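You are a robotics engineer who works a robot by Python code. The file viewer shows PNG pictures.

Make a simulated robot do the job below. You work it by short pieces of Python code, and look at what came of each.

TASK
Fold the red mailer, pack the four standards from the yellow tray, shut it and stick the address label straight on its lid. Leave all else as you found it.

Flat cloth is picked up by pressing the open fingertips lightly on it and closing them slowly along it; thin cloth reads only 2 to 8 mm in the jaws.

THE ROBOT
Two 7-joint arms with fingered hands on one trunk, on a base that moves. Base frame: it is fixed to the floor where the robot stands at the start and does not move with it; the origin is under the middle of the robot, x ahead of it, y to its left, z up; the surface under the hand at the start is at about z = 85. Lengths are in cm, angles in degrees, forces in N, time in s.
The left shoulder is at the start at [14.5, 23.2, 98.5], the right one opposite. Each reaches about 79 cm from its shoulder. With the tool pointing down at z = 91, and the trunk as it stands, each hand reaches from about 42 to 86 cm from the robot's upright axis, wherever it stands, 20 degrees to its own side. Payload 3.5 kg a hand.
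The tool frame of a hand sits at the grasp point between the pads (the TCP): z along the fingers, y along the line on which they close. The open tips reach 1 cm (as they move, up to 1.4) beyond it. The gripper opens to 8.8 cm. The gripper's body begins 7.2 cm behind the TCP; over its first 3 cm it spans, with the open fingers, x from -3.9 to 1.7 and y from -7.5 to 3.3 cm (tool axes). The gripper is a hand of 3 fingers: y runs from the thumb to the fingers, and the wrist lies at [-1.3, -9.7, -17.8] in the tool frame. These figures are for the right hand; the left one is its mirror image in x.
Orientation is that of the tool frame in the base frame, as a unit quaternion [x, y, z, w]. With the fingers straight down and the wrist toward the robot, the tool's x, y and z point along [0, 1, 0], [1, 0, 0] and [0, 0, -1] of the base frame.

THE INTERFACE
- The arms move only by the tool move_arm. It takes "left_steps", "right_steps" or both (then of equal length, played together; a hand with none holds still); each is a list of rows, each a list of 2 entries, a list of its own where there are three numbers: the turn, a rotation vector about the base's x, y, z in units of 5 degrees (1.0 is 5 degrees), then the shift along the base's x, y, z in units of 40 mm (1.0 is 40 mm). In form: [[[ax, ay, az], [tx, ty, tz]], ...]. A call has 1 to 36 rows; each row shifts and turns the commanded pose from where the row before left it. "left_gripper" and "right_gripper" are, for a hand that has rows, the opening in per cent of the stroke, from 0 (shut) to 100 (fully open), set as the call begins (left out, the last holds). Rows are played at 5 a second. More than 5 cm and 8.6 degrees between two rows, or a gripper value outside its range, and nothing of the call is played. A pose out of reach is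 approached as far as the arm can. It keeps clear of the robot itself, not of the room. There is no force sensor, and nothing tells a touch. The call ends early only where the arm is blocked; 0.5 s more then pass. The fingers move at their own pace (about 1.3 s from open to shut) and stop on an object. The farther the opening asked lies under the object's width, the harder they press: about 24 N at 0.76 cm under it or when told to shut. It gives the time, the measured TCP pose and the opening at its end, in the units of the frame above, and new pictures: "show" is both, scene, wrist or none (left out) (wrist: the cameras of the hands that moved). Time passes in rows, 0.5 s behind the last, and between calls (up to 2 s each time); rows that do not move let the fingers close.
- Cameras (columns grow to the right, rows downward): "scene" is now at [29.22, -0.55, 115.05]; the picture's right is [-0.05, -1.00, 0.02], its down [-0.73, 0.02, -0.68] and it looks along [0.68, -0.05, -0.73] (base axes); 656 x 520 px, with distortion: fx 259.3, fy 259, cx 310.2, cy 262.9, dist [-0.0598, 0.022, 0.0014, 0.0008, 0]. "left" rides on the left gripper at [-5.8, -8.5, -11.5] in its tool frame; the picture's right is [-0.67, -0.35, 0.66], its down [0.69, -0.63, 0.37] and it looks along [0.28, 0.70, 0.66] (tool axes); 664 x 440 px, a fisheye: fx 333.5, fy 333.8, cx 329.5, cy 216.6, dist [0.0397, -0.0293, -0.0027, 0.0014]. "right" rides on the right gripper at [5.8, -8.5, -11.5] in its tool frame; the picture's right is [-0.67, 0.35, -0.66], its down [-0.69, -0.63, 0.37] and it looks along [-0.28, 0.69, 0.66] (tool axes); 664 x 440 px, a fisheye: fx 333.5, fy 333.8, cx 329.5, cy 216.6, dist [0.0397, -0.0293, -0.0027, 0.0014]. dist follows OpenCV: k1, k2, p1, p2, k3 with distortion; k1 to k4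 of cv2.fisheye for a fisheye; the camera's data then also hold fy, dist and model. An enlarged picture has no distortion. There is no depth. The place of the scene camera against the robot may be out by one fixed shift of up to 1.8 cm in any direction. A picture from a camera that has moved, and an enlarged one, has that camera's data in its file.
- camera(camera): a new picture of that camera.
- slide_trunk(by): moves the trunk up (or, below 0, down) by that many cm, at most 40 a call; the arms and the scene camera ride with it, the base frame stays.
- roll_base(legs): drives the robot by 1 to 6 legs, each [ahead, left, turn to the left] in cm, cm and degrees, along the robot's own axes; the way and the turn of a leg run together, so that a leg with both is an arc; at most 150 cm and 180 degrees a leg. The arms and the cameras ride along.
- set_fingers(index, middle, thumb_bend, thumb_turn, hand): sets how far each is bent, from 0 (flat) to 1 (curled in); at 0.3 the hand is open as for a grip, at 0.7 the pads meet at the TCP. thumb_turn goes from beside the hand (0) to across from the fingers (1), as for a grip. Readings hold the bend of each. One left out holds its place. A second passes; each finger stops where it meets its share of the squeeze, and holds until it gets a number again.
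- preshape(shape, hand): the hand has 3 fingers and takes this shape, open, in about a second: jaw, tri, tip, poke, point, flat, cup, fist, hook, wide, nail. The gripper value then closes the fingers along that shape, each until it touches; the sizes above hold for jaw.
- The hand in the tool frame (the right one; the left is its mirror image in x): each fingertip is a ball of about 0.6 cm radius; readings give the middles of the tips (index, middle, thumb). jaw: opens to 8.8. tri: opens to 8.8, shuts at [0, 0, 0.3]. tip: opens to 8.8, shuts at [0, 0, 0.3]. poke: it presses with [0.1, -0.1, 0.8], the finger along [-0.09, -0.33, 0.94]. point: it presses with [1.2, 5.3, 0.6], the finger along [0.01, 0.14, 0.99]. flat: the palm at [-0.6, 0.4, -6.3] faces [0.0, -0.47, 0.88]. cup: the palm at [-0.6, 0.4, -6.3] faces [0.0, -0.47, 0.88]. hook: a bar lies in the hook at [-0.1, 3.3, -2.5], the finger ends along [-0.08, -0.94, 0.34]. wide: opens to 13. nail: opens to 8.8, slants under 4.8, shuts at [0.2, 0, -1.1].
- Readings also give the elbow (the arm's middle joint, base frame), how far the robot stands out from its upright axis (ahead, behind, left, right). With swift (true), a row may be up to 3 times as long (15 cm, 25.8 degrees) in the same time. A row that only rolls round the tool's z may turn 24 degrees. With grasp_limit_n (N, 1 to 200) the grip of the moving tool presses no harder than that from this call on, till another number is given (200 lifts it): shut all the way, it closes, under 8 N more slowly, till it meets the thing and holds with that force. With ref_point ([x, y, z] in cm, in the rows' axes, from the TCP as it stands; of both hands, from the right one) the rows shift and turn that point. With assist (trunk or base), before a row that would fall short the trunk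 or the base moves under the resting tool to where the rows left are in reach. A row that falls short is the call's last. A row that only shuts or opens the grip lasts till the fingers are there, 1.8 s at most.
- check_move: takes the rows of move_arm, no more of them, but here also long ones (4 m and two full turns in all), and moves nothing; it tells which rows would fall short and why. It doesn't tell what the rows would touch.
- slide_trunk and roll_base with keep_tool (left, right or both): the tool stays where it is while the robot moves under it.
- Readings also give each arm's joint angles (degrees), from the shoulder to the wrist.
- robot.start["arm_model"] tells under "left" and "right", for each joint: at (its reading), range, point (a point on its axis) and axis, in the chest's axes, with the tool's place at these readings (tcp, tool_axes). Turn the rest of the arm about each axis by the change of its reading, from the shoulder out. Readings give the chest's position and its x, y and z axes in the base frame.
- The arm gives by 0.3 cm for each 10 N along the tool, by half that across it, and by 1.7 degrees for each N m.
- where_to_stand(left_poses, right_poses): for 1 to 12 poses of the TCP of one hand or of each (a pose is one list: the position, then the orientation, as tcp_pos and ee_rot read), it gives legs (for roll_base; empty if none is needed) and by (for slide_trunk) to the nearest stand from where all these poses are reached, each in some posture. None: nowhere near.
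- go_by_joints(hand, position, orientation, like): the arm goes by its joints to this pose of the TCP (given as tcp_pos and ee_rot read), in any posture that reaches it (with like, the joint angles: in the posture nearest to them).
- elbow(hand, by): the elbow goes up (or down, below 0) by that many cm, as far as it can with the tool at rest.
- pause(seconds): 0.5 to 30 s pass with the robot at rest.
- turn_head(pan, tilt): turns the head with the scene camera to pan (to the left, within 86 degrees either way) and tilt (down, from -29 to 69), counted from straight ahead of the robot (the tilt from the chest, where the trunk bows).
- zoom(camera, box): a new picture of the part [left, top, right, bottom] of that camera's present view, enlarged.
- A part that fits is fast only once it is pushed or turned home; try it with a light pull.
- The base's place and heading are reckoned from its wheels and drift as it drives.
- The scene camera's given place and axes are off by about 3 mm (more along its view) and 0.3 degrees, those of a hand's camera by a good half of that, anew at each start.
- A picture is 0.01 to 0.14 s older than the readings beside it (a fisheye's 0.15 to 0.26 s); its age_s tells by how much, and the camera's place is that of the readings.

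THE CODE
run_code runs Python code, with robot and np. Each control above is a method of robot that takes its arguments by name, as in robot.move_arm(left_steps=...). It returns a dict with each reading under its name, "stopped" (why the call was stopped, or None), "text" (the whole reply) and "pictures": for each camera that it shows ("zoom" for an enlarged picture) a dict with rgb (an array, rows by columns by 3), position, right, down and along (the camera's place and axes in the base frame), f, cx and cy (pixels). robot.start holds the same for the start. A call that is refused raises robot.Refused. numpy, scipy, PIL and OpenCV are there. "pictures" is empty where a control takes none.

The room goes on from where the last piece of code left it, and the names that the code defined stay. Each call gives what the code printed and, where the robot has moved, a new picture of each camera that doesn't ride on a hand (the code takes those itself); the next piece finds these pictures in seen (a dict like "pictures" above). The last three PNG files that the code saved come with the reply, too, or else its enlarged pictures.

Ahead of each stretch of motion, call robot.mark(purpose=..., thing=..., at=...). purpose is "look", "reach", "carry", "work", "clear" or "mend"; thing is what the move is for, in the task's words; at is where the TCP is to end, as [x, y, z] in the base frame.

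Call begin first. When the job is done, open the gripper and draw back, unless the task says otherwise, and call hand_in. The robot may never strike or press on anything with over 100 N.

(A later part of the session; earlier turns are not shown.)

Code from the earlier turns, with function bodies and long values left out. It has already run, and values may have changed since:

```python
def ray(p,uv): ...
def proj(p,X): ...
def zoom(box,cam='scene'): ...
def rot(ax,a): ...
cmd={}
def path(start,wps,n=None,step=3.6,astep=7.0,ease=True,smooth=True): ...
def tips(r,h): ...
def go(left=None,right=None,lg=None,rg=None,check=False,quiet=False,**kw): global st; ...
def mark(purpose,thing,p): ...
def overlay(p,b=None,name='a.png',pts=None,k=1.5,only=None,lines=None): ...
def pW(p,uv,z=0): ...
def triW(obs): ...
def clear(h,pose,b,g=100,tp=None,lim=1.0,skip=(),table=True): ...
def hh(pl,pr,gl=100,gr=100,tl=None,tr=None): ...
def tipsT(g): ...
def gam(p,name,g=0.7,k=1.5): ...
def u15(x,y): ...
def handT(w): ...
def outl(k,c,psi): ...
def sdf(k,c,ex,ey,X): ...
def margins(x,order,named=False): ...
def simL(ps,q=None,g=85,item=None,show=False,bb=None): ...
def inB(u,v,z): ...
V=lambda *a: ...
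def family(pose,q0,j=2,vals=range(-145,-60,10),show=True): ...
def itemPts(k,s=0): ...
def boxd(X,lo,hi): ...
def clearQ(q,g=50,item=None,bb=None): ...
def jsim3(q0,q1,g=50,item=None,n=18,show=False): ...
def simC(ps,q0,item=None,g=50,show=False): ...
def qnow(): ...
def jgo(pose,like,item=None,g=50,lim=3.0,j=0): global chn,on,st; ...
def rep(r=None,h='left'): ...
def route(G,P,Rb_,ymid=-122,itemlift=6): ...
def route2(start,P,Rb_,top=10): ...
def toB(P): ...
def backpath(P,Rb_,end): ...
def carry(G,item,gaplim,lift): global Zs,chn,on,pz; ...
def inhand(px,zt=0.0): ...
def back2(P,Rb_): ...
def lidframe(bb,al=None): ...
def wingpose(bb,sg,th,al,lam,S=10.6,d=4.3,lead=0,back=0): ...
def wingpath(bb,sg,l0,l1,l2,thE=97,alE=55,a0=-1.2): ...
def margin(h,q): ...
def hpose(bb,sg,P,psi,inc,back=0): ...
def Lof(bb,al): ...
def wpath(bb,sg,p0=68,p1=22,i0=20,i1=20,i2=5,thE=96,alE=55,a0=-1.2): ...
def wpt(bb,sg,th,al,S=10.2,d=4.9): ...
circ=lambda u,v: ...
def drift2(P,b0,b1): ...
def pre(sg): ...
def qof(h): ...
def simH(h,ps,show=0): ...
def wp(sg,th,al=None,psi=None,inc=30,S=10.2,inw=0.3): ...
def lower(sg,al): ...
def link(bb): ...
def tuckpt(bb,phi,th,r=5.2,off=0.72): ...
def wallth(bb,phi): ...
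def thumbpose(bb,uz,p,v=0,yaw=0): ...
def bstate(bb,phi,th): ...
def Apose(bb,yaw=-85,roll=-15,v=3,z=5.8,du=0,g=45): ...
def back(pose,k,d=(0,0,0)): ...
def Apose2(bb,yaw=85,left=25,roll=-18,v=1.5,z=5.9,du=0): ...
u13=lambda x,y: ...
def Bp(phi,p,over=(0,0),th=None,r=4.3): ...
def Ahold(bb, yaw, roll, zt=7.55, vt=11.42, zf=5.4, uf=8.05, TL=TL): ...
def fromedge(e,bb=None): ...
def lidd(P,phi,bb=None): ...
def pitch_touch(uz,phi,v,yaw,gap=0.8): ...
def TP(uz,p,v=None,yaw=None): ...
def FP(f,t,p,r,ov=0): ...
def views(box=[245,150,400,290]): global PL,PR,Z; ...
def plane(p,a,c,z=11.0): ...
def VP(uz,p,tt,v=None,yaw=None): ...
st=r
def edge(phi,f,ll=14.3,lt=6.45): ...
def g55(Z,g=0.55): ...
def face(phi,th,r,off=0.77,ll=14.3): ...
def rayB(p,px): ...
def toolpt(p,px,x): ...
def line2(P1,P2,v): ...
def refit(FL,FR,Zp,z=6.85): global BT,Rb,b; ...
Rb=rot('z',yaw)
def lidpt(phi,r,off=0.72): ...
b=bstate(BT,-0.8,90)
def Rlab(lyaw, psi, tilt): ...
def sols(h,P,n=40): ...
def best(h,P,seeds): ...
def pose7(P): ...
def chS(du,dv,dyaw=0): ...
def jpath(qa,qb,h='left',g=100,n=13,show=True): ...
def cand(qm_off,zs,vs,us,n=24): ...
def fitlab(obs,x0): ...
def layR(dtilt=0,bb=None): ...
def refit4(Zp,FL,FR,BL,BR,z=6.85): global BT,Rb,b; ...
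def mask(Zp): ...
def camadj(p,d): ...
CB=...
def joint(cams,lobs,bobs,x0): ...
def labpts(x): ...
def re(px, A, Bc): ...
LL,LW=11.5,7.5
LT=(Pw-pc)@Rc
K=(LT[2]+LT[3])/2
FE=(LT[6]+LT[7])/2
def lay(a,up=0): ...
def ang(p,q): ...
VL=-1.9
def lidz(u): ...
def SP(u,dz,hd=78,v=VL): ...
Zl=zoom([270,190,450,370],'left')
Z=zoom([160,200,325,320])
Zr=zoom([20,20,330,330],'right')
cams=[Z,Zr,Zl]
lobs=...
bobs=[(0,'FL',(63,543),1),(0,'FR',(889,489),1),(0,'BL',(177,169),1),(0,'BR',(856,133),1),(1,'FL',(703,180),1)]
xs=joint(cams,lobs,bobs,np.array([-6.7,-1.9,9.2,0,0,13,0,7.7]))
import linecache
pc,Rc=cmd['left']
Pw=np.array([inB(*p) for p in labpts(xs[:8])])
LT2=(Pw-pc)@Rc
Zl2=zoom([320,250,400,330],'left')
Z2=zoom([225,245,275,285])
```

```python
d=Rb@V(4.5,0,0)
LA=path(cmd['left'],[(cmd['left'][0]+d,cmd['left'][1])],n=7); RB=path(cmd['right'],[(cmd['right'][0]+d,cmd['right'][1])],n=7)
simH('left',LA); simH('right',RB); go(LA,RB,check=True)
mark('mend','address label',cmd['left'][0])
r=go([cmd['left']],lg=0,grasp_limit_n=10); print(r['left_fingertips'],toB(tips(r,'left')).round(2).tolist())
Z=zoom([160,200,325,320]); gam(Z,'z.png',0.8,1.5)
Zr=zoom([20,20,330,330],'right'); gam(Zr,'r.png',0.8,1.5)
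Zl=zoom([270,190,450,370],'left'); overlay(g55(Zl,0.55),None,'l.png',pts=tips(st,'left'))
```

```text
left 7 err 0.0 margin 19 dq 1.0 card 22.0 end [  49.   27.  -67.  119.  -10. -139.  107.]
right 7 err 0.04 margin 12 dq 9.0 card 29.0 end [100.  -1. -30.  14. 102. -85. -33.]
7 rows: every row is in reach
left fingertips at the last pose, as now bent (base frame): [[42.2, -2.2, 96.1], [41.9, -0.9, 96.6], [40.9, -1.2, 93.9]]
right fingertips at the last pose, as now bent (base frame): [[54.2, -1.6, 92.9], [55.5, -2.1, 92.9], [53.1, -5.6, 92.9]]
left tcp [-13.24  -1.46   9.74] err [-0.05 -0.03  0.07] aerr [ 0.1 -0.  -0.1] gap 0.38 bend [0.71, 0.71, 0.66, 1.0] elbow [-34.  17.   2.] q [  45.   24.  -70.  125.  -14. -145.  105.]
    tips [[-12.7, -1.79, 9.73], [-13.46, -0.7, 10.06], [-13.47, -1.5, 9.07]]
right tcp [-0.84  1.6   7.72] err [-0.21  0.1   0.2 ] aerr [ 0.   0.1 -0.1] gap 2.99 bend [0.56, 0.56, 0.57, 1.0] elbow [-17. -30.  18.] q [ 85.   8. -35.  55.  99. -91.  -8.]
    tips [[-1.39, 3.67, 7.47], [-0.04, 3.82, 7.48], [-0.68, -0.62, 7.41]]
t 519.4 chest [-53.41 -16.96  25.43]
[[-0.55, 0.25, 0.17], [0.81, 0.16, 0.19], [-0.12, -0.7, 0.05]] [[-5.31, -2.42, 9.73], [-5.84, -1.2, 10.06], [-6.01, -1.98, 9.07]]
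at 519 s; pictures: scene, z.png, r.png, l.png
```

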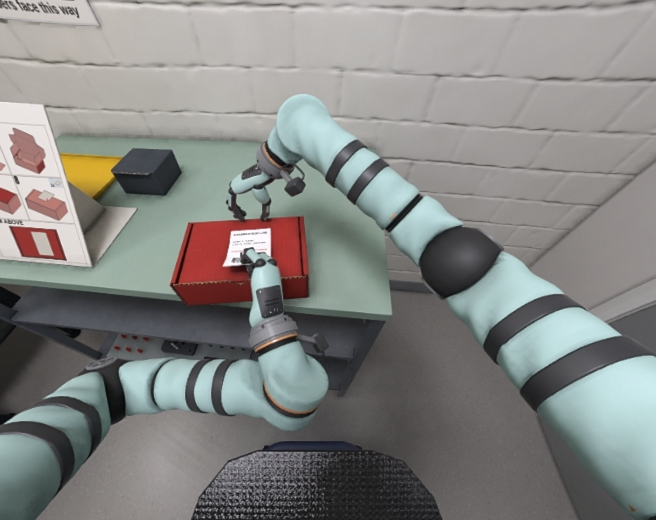

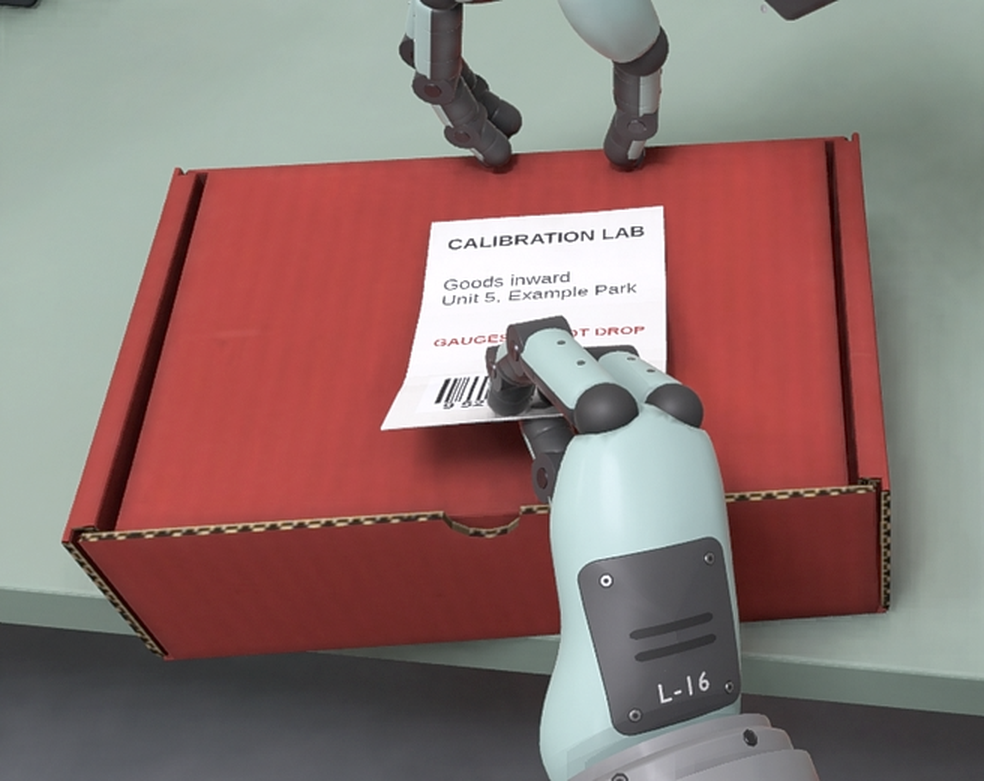

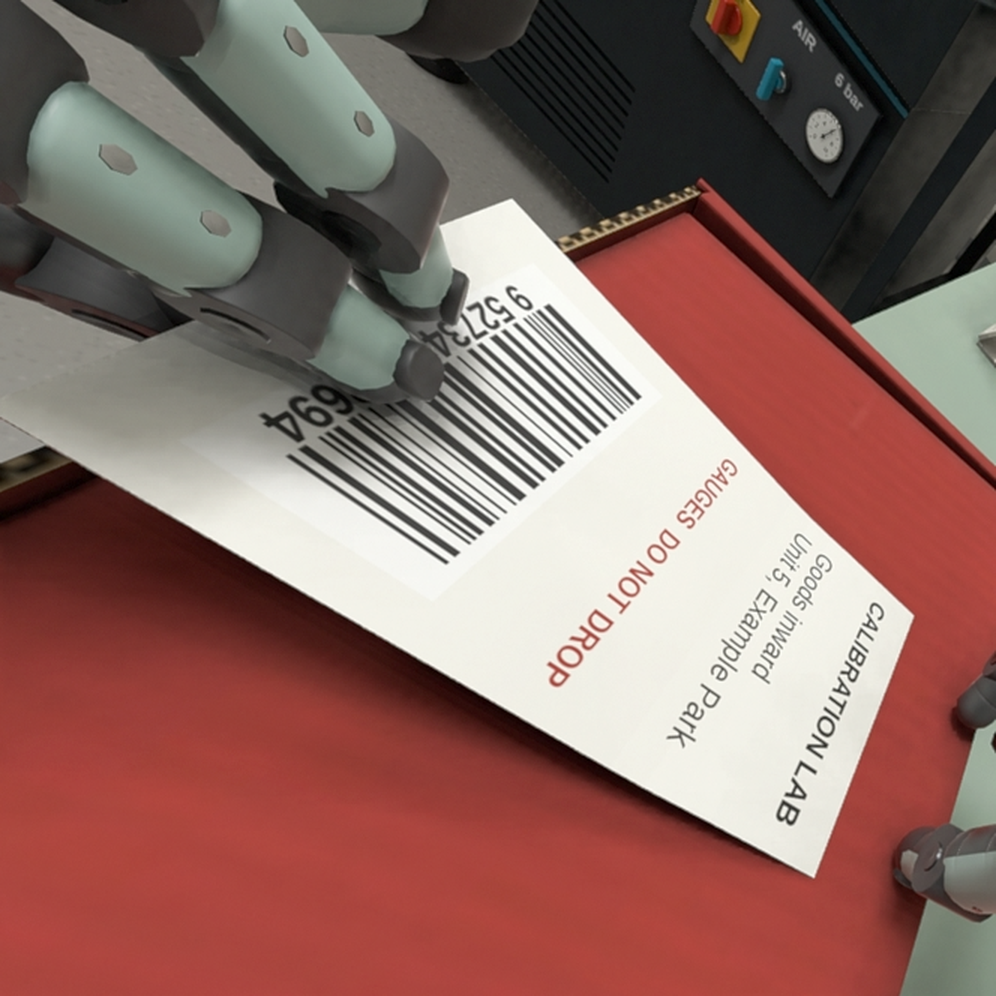

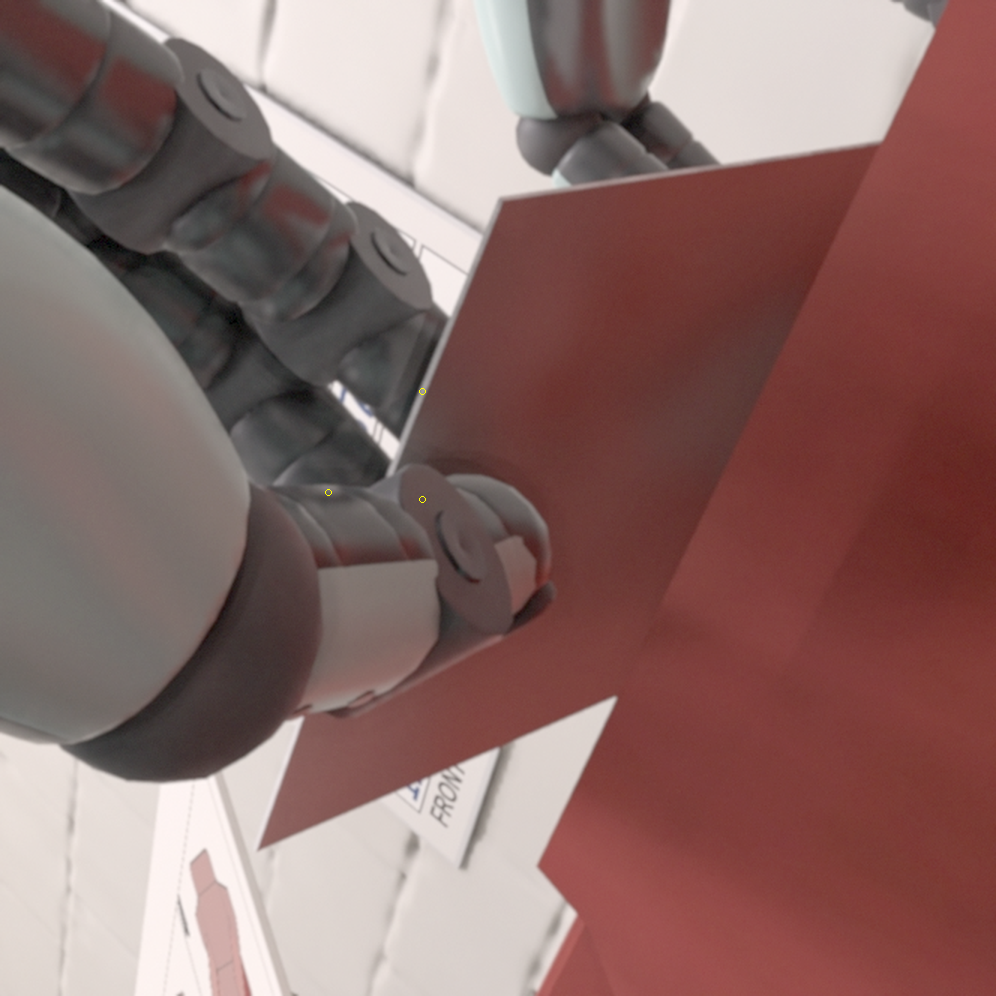

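```python
Zc=zoom([0,95,130,275]); gam(Zc,'c.png',1.0,1.5)
d=Rb@V(3.8,0,0)
LA=path(cmd['left'],[(cmd['left'][0]+d,cmd['left'][1])],n=7); RB=path(cmd['right'],[(cmd['right'][0]+d,cmd['right'][1])],n=7)
simH('right',RB)
mark('mend','red mailer',RB[-1][0])
r=go(LA,RB); print(toB(tips(r,'left')).round(2).tolist(),toB(tips(r,'right')).round(2).tolist())
Z=zoom([160,185,325,305]); gam(Z,'z.png',0.8,1.5)
Zr=zoom([20,20,330,330],'right'); gam(Zr,'r.png',0.8,1.5)
Zl=zoom([270,190,450,370],'left')
```

```text
right 7 err 0.0 margin 25 dq 6.0 card 29.1 end [ 95.   2. -31.  28. 101. -87. -25.]
left tcp [-9.57 -0.68  9.59] err [-0.11  0.   -0.08] aerr [ 0.1 -0.  -0.1] gap 0.07 bend [0.71, 0.71, 0.68, 1.0] elbow [-32.  17.   3.] q [  48.   26.  -67.  121.  -12. -140.  105.]
    tips [[-9.0, -1.04, 9.46], [-9.81, 0.1, 9.86], [-9.77, -0.51, 8.86]]
right tcp [3.11 2.34 7.56] err [0.01 0.09 0.04] aerr [ 0.   0.1 -0.2] gap 3.05 bend [0.56, 0.56, 0.57, 1.0] elbow [-18. -26.  22.] q [ 93.   2. -32.  31. 100. -88. -23.]
    tips [[2.56, 4.4, 7.32], [3.91, 4.55, 7.32], [3.26, 0.12, 7.25]]
t 521.9 chest [-53.28 -16.86  25.4 ]
[[-1.53, -2.4, 9.46], [-2.11, -1.13, 9.86], [-2.19, -1.73, 8.86]] [[10.86, 0.68, 7.32], [12.22, 0.56, 7.32], [10.72, -3.66, 7.25]]
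at 522 s; pictures: scene, c.png, z.png, r.png
```

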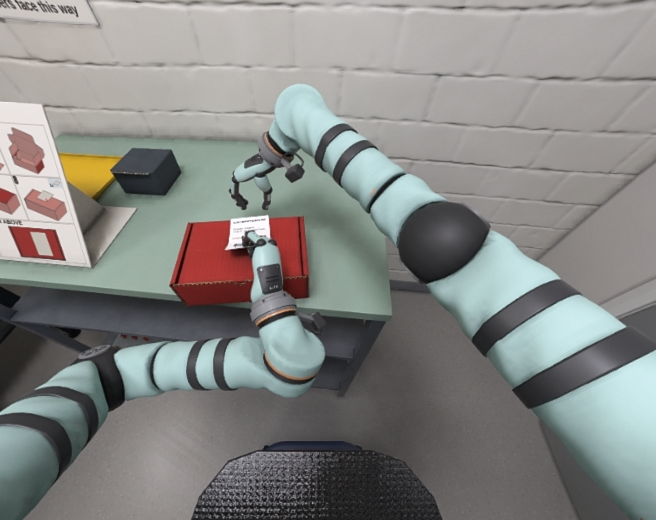

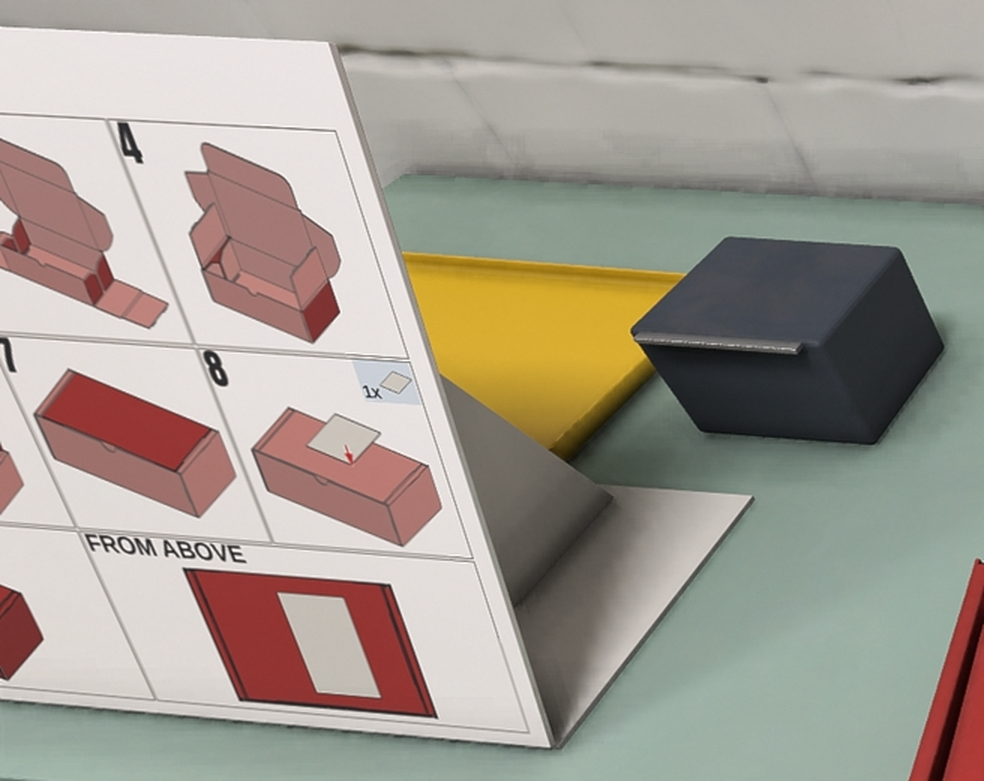

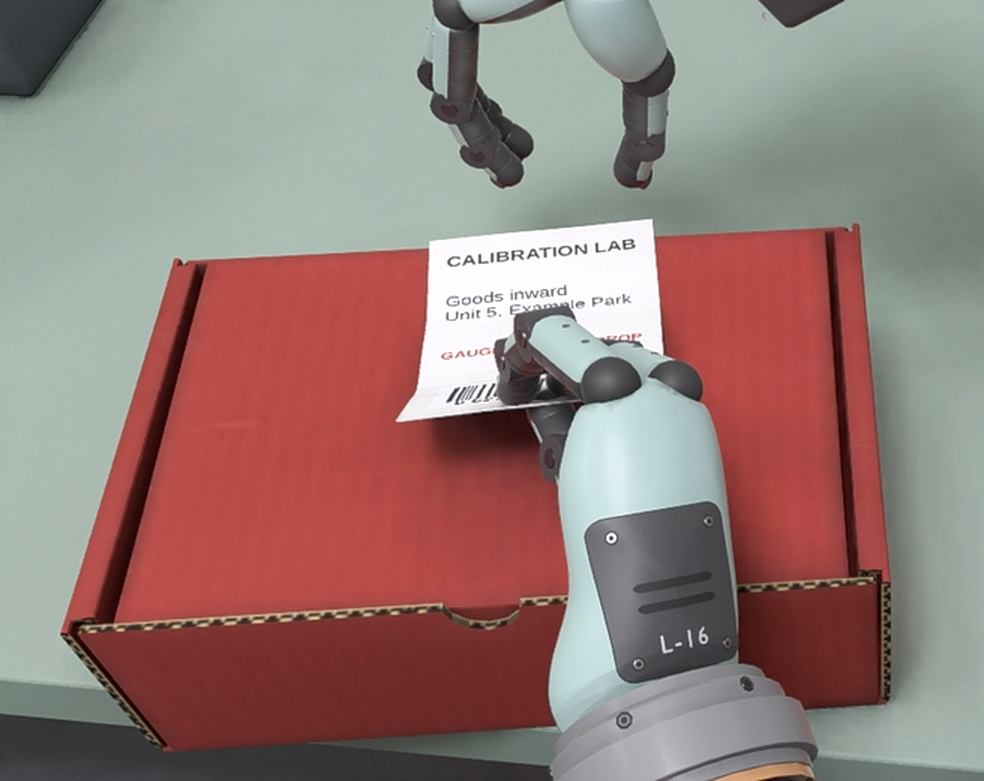

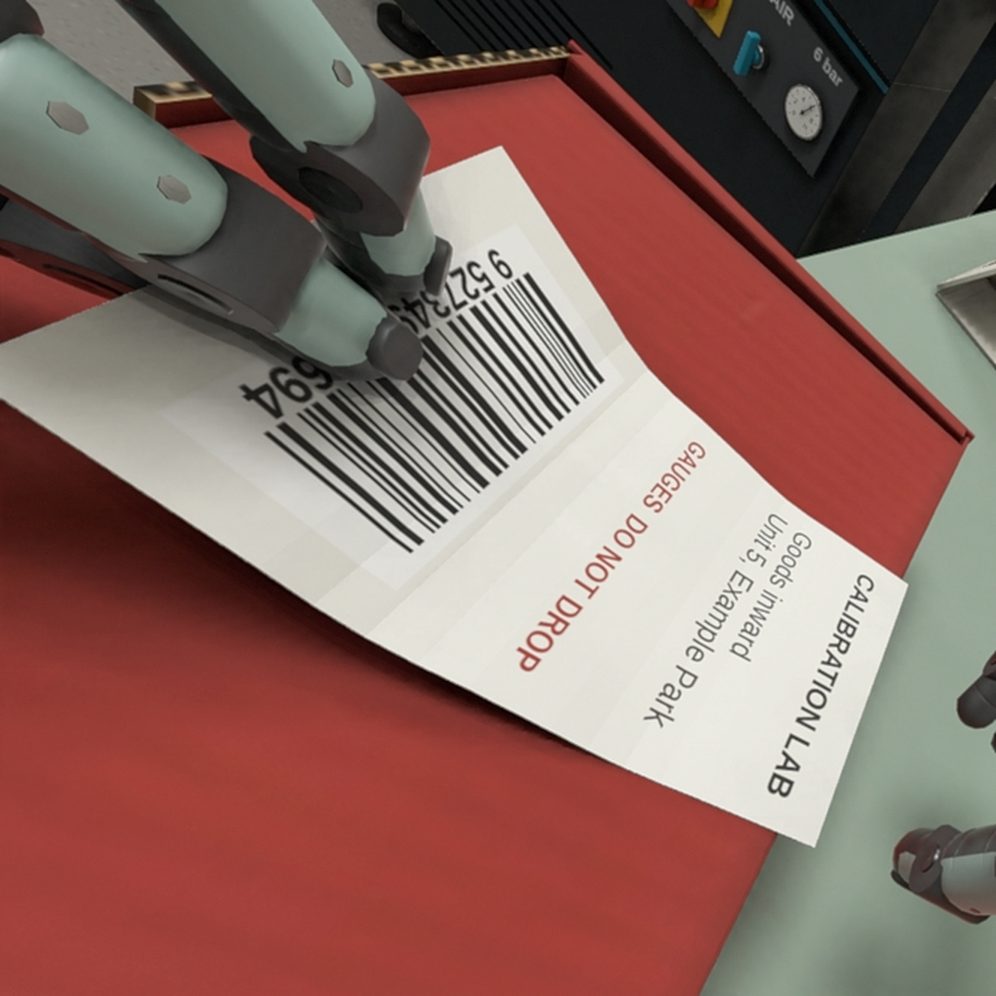

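```python
refit4(Z,(62,634),(889,581),(176,259),(857,225))
Zr2=zoom([0,20,310,330],'right'); gam(Zr2,'r.png',0.8,1.5)
overlay(g55(Zl,0.55),None,'l.png',pts=tips(st,'left'))
Z2=zoom([215,212,285,258]); gam(Z2,'z.png',0.9,1.5)
```

```text
shift [-0.01  0.01] yaw 11.09 11.14 size 23.32 15.05
at 522 s; pictures: r.png, l.png, z.png
```

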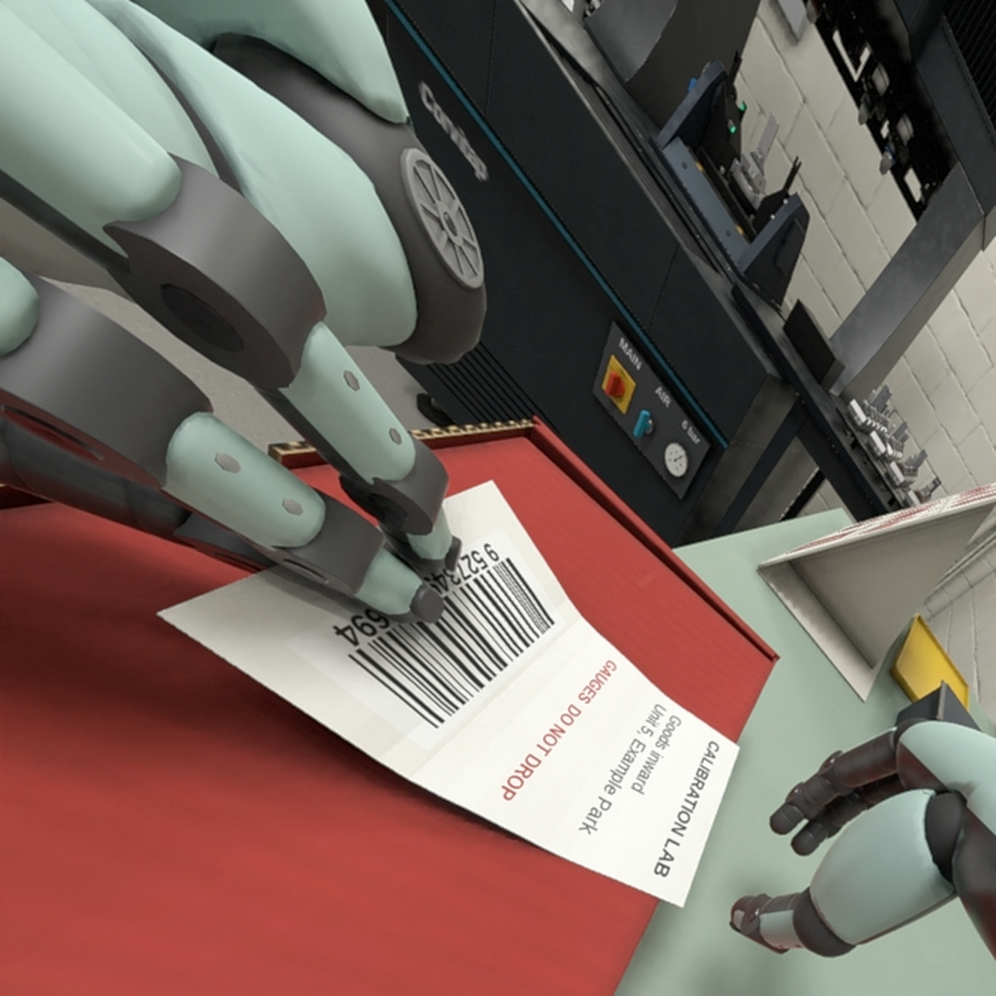

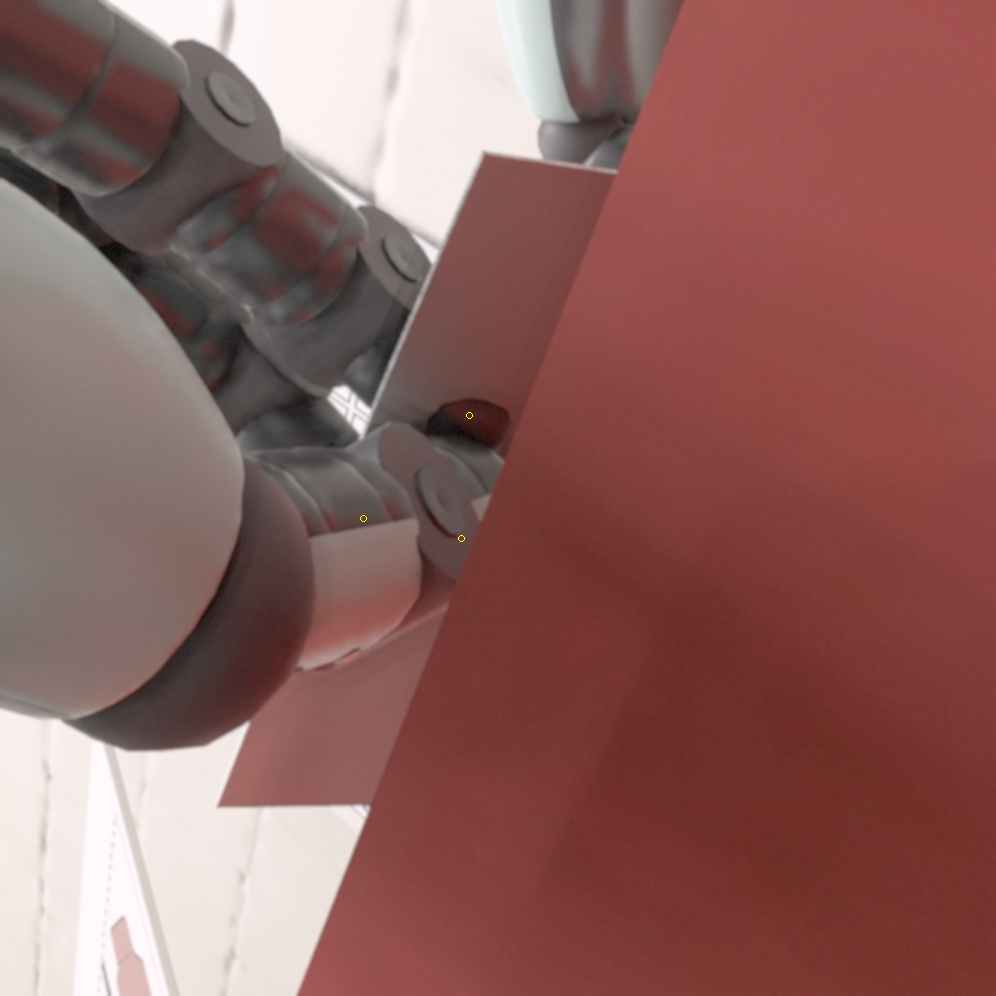

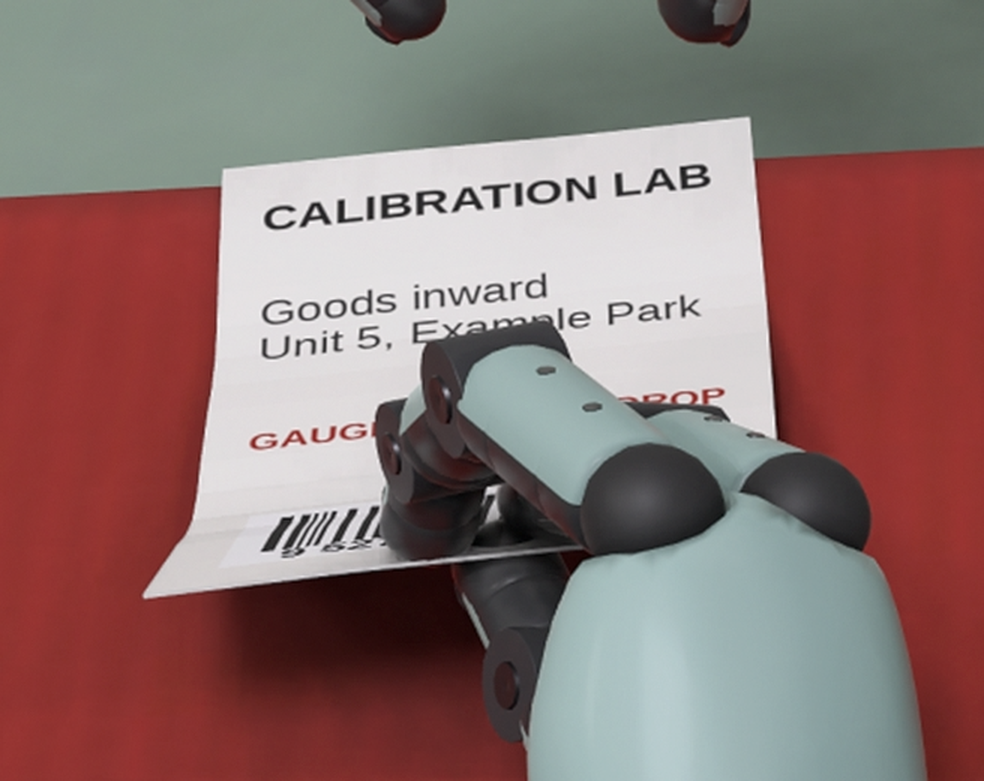

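```python
def labpts3(x):
    R=rot('z',x[3])@rot('u',x[4]); p=V(*x[:3]); out=[]
    for l,a in ((LL/3,x[5]),(LL/3,x[6]),(LL/3,x[7]),(0,0)):
        out+=[p-R[:,1]*LW/2,p+R[:,1]*LW/2]; p=p+R@rot('v',a)@V(l,0,0)
    return np.array(out)
labpts_old=labpts; labpts=labpts3
def re(px,A,Bc):
    d=ray(A,u15(*px))[0]; return tuple((proj(Bc,np.array(A['position'])+d*30)[0]+.5)*1.5-.5)
lobs=[(0,7,re((223,168),Z2,Z),1),(0,6,re((750,117),Z2,Z),1),(0,1,re((143,598),Z2,Z),1),(0,3,re((193,520),Z2,Z),.4),(1,0,(157,613),1),(1,1,(493,481),1),(1,7,(739,743),1),(1,6,(683,907),1),(1,3,(578,614),.4),(2,0,(484,152),1),(2,1,(218,805),1)]
bobs=[(0,'FL',(62,634),1),(0,'FR',(889,581),1),(0,'BL',(176,259),1),(0,'BR',(857,225),1),(1,'FL',(535,420),1),(1,'BL',(779,657),1)]
xs=joint([Z,Zr2,Zl],lobs,bobs,np.array([-2.8,-1.6,10,3,0,38,12,0]))
print(labpts(xs[:8]).round(2))
P={k:toB(pW(Z2,u15(*px),z)) for k,px,z in [('FL',(223,168),6.88),('FR',(750,117),6.88),('bl',(0,198),6.85),('br',(983,148),6.85)]}
print({k:v.round(2)[:2].tolist() for k,v in P.items()},ang(P['FR'],P['FL'])-90,ang(P['br'],P['bl'])-90)
P={k:toB(pW(Zr2,u15(*px),z)) for k,px,z in [('FL',(739,743),6.88),('FR',(683,907),6.88),('bl',(773,667),6.85),('br',(614,995),6.85)]}
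print({k:v.round(2)[:2].tolist() for k,v in P.items()},ang(P['FR'],P['FL'])-90,ang(P['br'],P['bl'])-90)
overlay(g55(Zr2,0.8),None,'r.png',lines=[[inB(*p) for p in labpts(xs[:8])[[0,1,3,5,7,6,4,2,0]]]])
```

```text
res 0.09 lab [ -2.78  -1.67  10.01   4.33   0.91  35.99  21.46 -14.37] cams [ 0.12 -0.16  0.2   0.15  0.25  0.07 -0.07  0.18 -0.27  0.29 -0.14 -0.37  0.17  0.1   0.3  -0.15 -0.02 -0.15]
[[-2.5  -5.41  9.95]
 [-3.07  2.07 10.07]
 [ 0.59 -5.14  7.7 ]
 [ 0.02  2.34  7.81]
 [ 4.14 -4.85  6.29]
 [ 3.58  2.63  6.41]
 [ 7.85 -4.59  7.24]
 [ 7.28  2.89  7.36]]
{'FL': [7.78, 3.09], 'FR': [8.29, -4.52], 'bl': [7.42, 6.24], 'br': [7.41, -7.93]} 3.8599999999999994 -0.060000000000002274
{'FL': [7.48, 3.43], 'FR': [8.18, -4.59], 'bl': [7.37, 10.44], 'br': [7.36, -7.6]} 4.980000000000004 -0.01999999999999602
at 522 s; pictures: r.png
```

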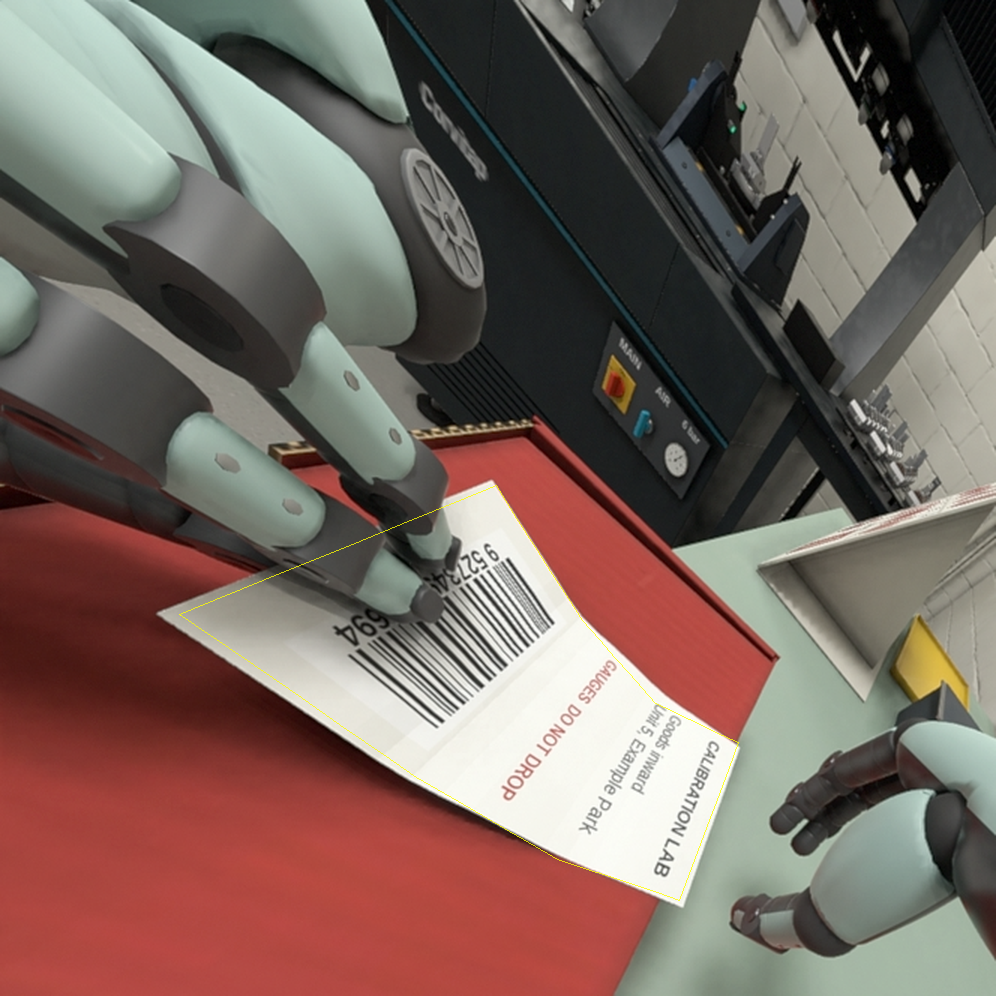

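```python
Pw=np.array([inB(*p) for p in labpts(xs[:8])]); pc,Rc=cmd['left']; LT=(Pw-pc)@Rc
K=(LT[2]+LT[3])/2
Rlay=Rb@rot('u',-0.6)@rot('z',-4.1)@Rb.T@Rc
def lay(u,z,v=-1.9): return (inB(u,v,z)-Rlay@K,Rlay)
LA=path(cmd['left'],[lay(-0.8,7.75,-1.7),lay(-1.75,7.35),lay(-1.85,7.05)],n=8)
RB=path(cmd['right'],[(cmd['right'][0]+Rb@V(-0.8,0,1.6),cmd['right'][1]),SP(6.5,2.6)],n=8)
print(toB(LA[-1][0]).round(2),clear('left',LA[-1],dict(b,z=-0.35),0,tp=st['left_fingertips'],lim=1.2)); simH('left',LA); simH('right',RB)
print([hh(a,c,0,35) for a,c in zip(LA[::3],RB[::3])], hh(LA[-1],SP(0.3,-0.4),0,35))
go(LA,RB,check=True)
```

```text
[-4.1  -2.29  8.97] {'th/F': 1.05, 'th/L': 0.91, 'thtip/L': 0.86, 'th/T': 1.07}
left 8 err 0.0 margin 19 dq 1.0 card 21.8 end [  47.   28.  -70.  125.  -13. -139.  106.]
right 8 err 0.0 margin 26 dq 5.0 card 28.9 end [ 85.  11. -35.  61. 100. -94.   0.]
[(np.float64(8.1), 'idx', 'cam'), (np.float64(8.9), 'idx', 'cam'), (np.float64(8.7), 'idxtip', 'thtip')] (np.float64(1.8), 'idx', 'th')
8 rows: every row is in reach
left fingertips at the last pose, as now bent (base frame): [[38.7, -1.9, 94.5], [38.5, -0.4, 94.8], [38.3, -1.1, 93.9]]
right fingertips at the last pose, as now bent (base frame): [[49.1, -0.9, 95.8], [50.4, -1.5, 95.8], [47.9, -5.1, 95.6]]
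at 522 s; pictures: scene
```

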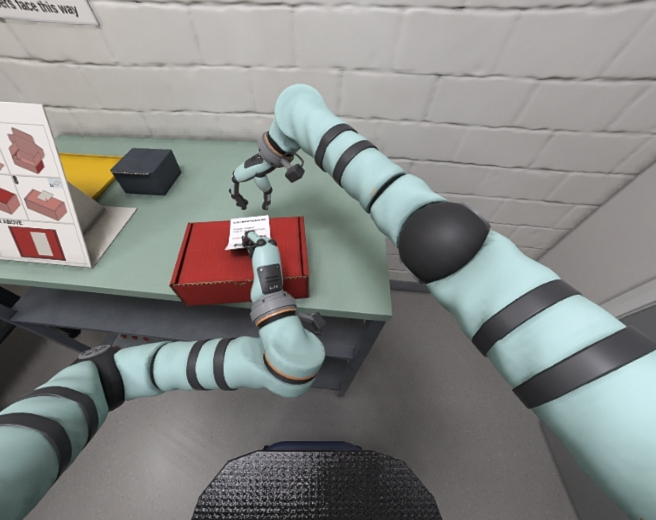

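```python
mark('mend','address label',LA[-1][0])
r=go(LA,RB); print(r['left_fingertips'],toB(tips(r,'left')).round(2).tolist(),toB(tips(r,'right')).round(2).tolist())
Z=zoom([160,185,325,305]); gam(Z,'z.png',0.8,1.5)
Z2=zoom([210,212,290,272]); gam(Z2,'z2.png',0.9,1.5)
Zr=zoom([20,60,330,360],'right'); gam(Zr,'r.png',0.8,1.5)
```

```text
left tcp [-11.55  -1.46   9.  ] err [-0.01 -0.04  0.03] aerr [ 0.1 -0.1 -0. ] gap 0.0 bend [0.71, 0.72, 0.68, 1.0] elbow [-34.  18.   3.] q [  46.   28.  -70.  125.  -15. -138.  106.]
    tips [[-11.09, -1.7, 9.0], [-11.82, -0.44, 9.26], [-11.74, -1.29, 8.27]]
right tcp [-1.28  0.91 10.41] err [ 0.05 -0.09  0.02] aerr [ 0.1 -0.1 -0.1] gap 3.05 bend [0.56, 0.56, 0.57, 1.0] elbow [-17. -31.  19.] q [ 85.  10. -35.  62.  99. -94.   0.]
    tips [[-1.74, 3.0, 10.16], [-0.39, 3.09, 10.17], [-1.31, -1.27, 10.05]]
t 524.7 chest [-53.26 -16.89  25.4 ]
[[-0.42, 0.22, 0.21], [1.05, 0.06, 0.28], [0.02, -0.74, 0.22]] [[-3.7, -2.66, 9.0], [-4.18, -1.28, 9.26], [-4.26, -2.13, 8.27]] [[6.38, 0.15, 10.16], [7.72, -0.02, 10.17], [5.98, -4.12, 10.05]]
at 525 s; pictures: scene, z.png, z2.png, r.png
```

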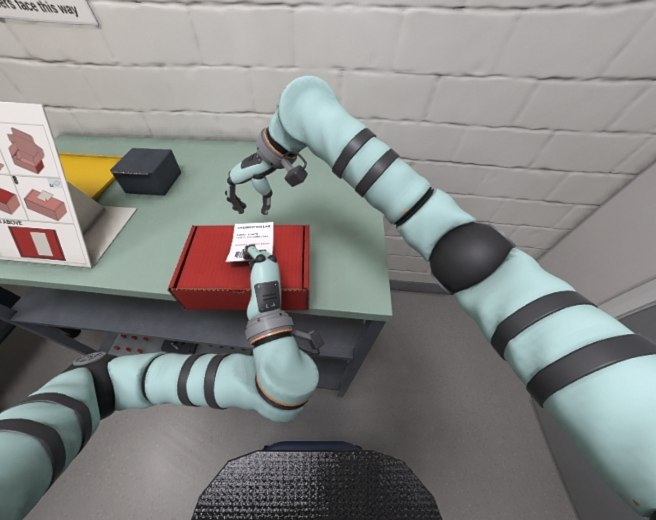

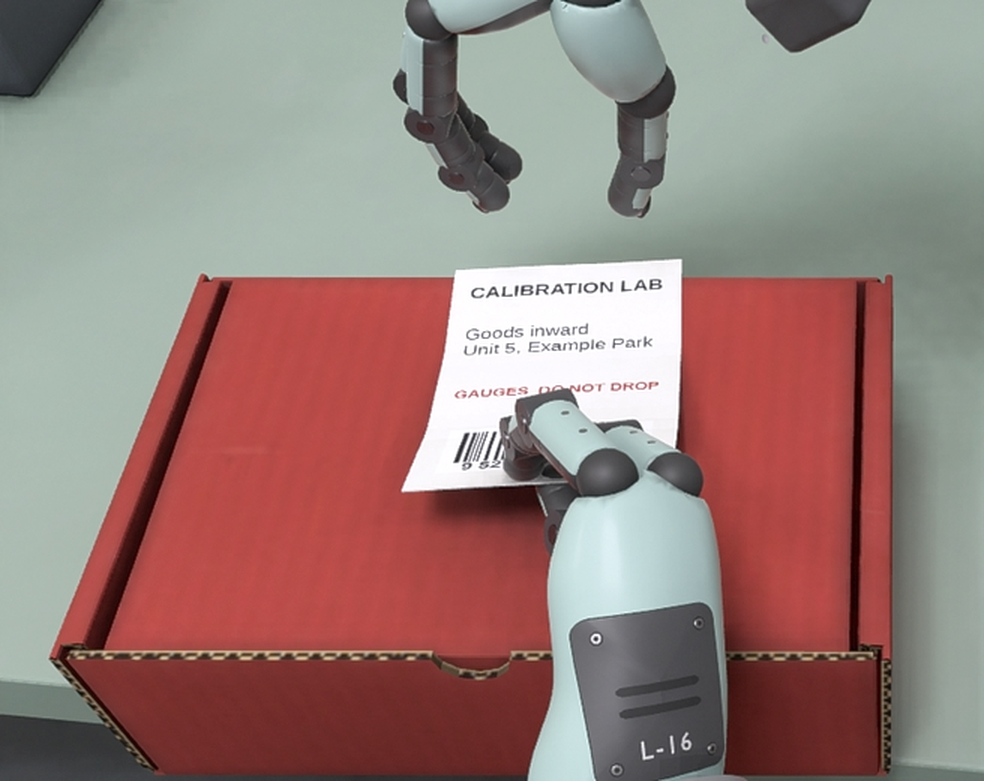

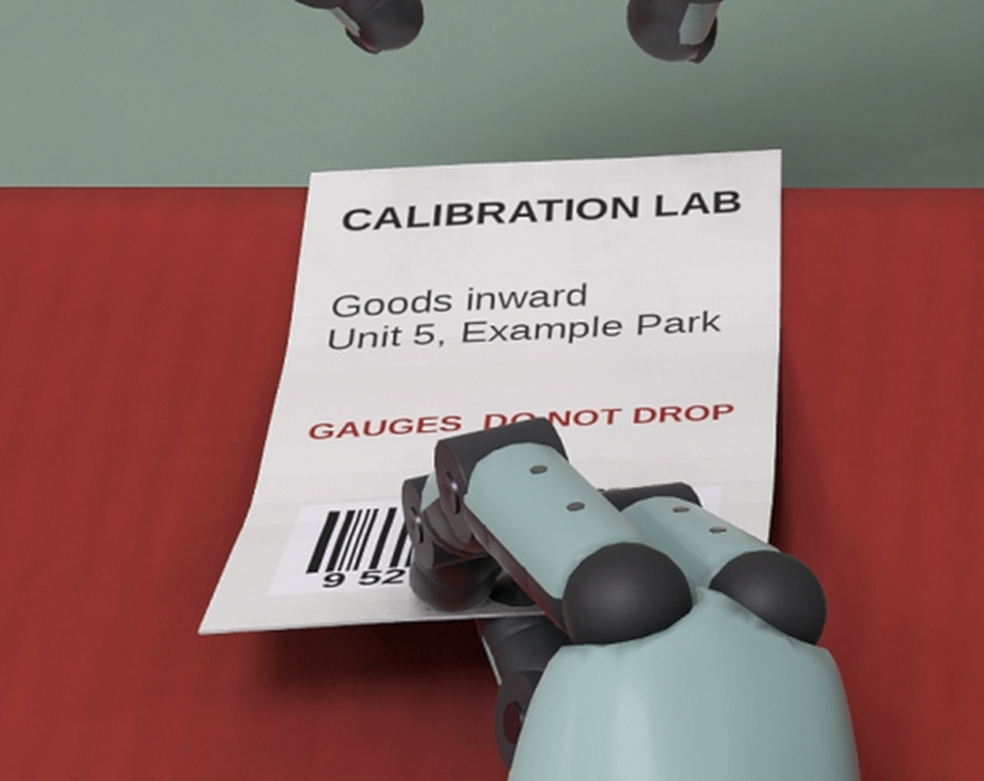

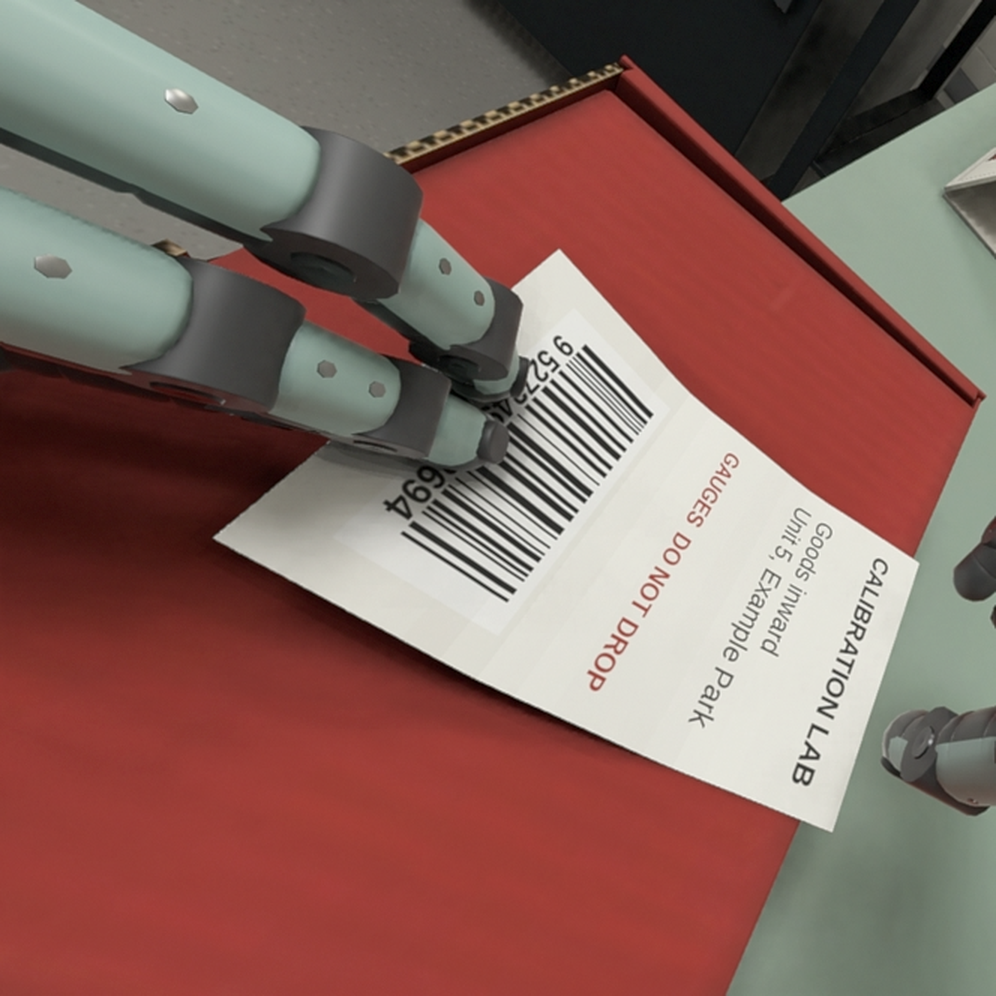

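```python
refit4(Z,(51,659),(893,657),(203,274),(891,276))
print(b['u'],b['v'],b['yaw'],'bench edge',[toB(V(-15.3,v,0)).round(1) for v in (-12,0,12)])
Zl=zoom([270,190,450,370],'left'); overlay(g55(Zl,0.55),None,'l.png',pts=tips(st,'left'))
lobs=[(0,7,re((311,172),Z2,Z),1),(0,6,re((781,150),Z2,Z),1),(0,1,re((198,634),Z2,Z),1),(0,3,re((247,520),Z2,Z),.4),(1,0,(213,539),1),(1,1,(559,249),1),(1,7,(919,563),1),(1,6,(833,831),1),(1,3,(686,388),.4),(1,5,(806,488),.3),(1,4,(640,755),.3)]
bobs=[(0,'FL',(51,659),1),(0,'FR',(893,657),1),(0,'BL',(203,274),1),(0,'BR',(891,276),1),(1,'FL',(625,56),1),(1,'BL',(985,397),1)]
for LL,LW in ((11.5,7.5),(11.6,7.65),(11.7,7.7)):
    xs=joint([Z,Zr],lobs,bobs,np.array([-3.2,-1.6,9,3,0,30,8,0]))
    print(labpts(xs[:8]).round(2).tolist())
print(toB(tips(st,'left')).round(2))
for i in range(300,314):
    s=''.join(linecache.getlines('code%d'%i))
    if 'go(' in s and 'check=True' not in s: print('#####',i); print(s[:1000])
```

```text
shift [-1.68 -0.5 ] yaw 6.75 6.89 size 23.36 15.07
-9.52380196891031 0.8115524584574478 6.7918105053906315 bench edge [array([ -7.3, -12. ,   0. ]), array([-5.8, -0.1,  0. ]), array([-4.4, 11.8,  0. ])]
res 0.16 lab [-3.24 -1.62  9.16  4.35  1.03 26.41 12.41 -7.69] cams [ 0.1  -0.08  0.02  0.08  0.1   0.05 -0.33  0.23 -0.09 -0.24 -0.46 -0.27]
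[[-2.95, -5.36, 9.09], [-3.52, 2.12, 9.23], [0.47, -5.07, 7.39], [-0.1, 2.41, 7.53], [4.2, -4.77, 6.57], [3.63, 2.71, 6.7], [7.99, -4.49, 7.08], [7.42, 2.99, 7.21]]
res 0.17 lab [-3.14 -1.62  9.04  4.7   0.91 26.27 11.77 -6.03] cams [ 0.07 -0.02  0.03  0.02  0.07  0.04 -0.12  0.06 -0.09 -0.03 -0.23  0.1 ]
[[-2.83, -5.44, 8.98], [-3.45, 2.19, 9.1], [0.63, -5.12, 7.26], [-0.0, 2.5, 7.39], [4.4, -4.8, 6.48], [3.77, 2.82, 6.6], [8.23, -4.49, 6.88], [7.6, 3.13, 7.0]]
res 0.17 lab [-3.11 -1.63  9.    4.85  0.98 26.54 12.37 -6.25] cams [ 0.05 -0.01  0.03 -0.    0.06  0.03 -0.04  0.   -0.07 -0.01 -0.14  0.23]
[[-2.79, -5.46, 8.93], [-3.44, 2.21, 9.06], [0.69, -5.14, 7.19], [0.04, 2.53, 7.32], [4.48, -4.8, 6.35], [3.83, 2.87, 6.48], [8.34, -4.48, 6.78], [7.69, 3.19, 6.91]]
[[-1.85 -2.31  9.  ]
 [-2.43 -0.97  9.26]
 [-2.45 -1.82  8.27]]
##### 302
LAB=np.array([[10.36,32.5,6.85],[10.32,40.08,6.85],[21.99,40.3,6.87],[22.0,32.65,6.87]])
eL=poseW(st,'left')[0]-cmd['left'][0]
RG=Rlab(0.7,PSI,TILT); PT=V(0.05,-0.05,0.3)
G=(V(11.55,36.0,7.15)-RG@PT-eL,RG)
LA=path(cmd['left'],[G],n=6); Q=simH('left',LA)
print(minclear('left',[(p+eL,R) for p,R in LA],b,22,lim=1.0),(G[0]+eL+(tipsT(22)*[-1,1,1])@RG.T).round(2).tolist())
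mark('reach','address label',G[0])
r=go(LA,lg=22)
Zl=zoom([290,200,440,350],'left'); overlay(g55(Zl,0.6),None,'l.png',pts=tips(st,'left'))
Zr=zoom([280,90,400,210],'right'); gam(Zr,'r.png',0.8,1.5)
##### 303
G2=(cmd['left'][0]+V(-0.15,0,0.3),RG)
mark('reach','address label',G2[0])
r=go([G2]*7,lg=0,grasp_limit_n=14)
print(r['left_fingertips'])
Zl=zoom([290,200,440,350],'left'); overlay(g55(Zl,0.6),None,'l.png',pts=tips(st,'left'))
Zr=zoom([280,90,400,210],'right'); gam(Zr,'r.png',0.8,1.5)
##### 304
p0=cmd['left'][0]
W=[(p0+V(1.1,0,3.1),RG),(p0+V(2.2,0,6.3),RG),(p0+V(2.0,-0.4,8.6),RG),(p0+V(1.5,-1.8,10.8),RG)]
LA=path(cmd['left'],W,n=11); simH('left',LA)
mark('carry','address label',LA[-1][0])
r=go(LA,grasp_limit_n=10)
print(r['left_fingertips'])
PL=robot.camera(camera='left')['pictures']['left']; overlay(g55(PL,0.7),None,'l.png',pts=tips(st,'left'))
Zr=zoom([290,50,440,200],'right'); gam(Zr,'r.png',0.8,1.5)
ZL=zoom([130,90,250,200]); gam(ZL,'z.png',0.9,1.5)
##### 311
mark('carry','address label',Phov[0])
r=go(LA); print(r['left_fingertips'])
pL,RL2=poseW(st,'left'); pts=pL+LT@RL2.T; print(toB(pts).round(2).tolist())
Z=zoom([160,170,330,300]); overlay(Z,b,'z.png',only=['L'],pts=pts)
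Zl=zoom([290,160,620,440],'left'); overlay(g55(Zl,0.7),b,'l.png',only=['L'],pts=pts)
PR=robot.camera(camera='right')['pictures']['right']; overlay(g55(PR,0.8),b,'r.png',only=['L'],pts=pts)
at 525 s; pictures: l.png
```

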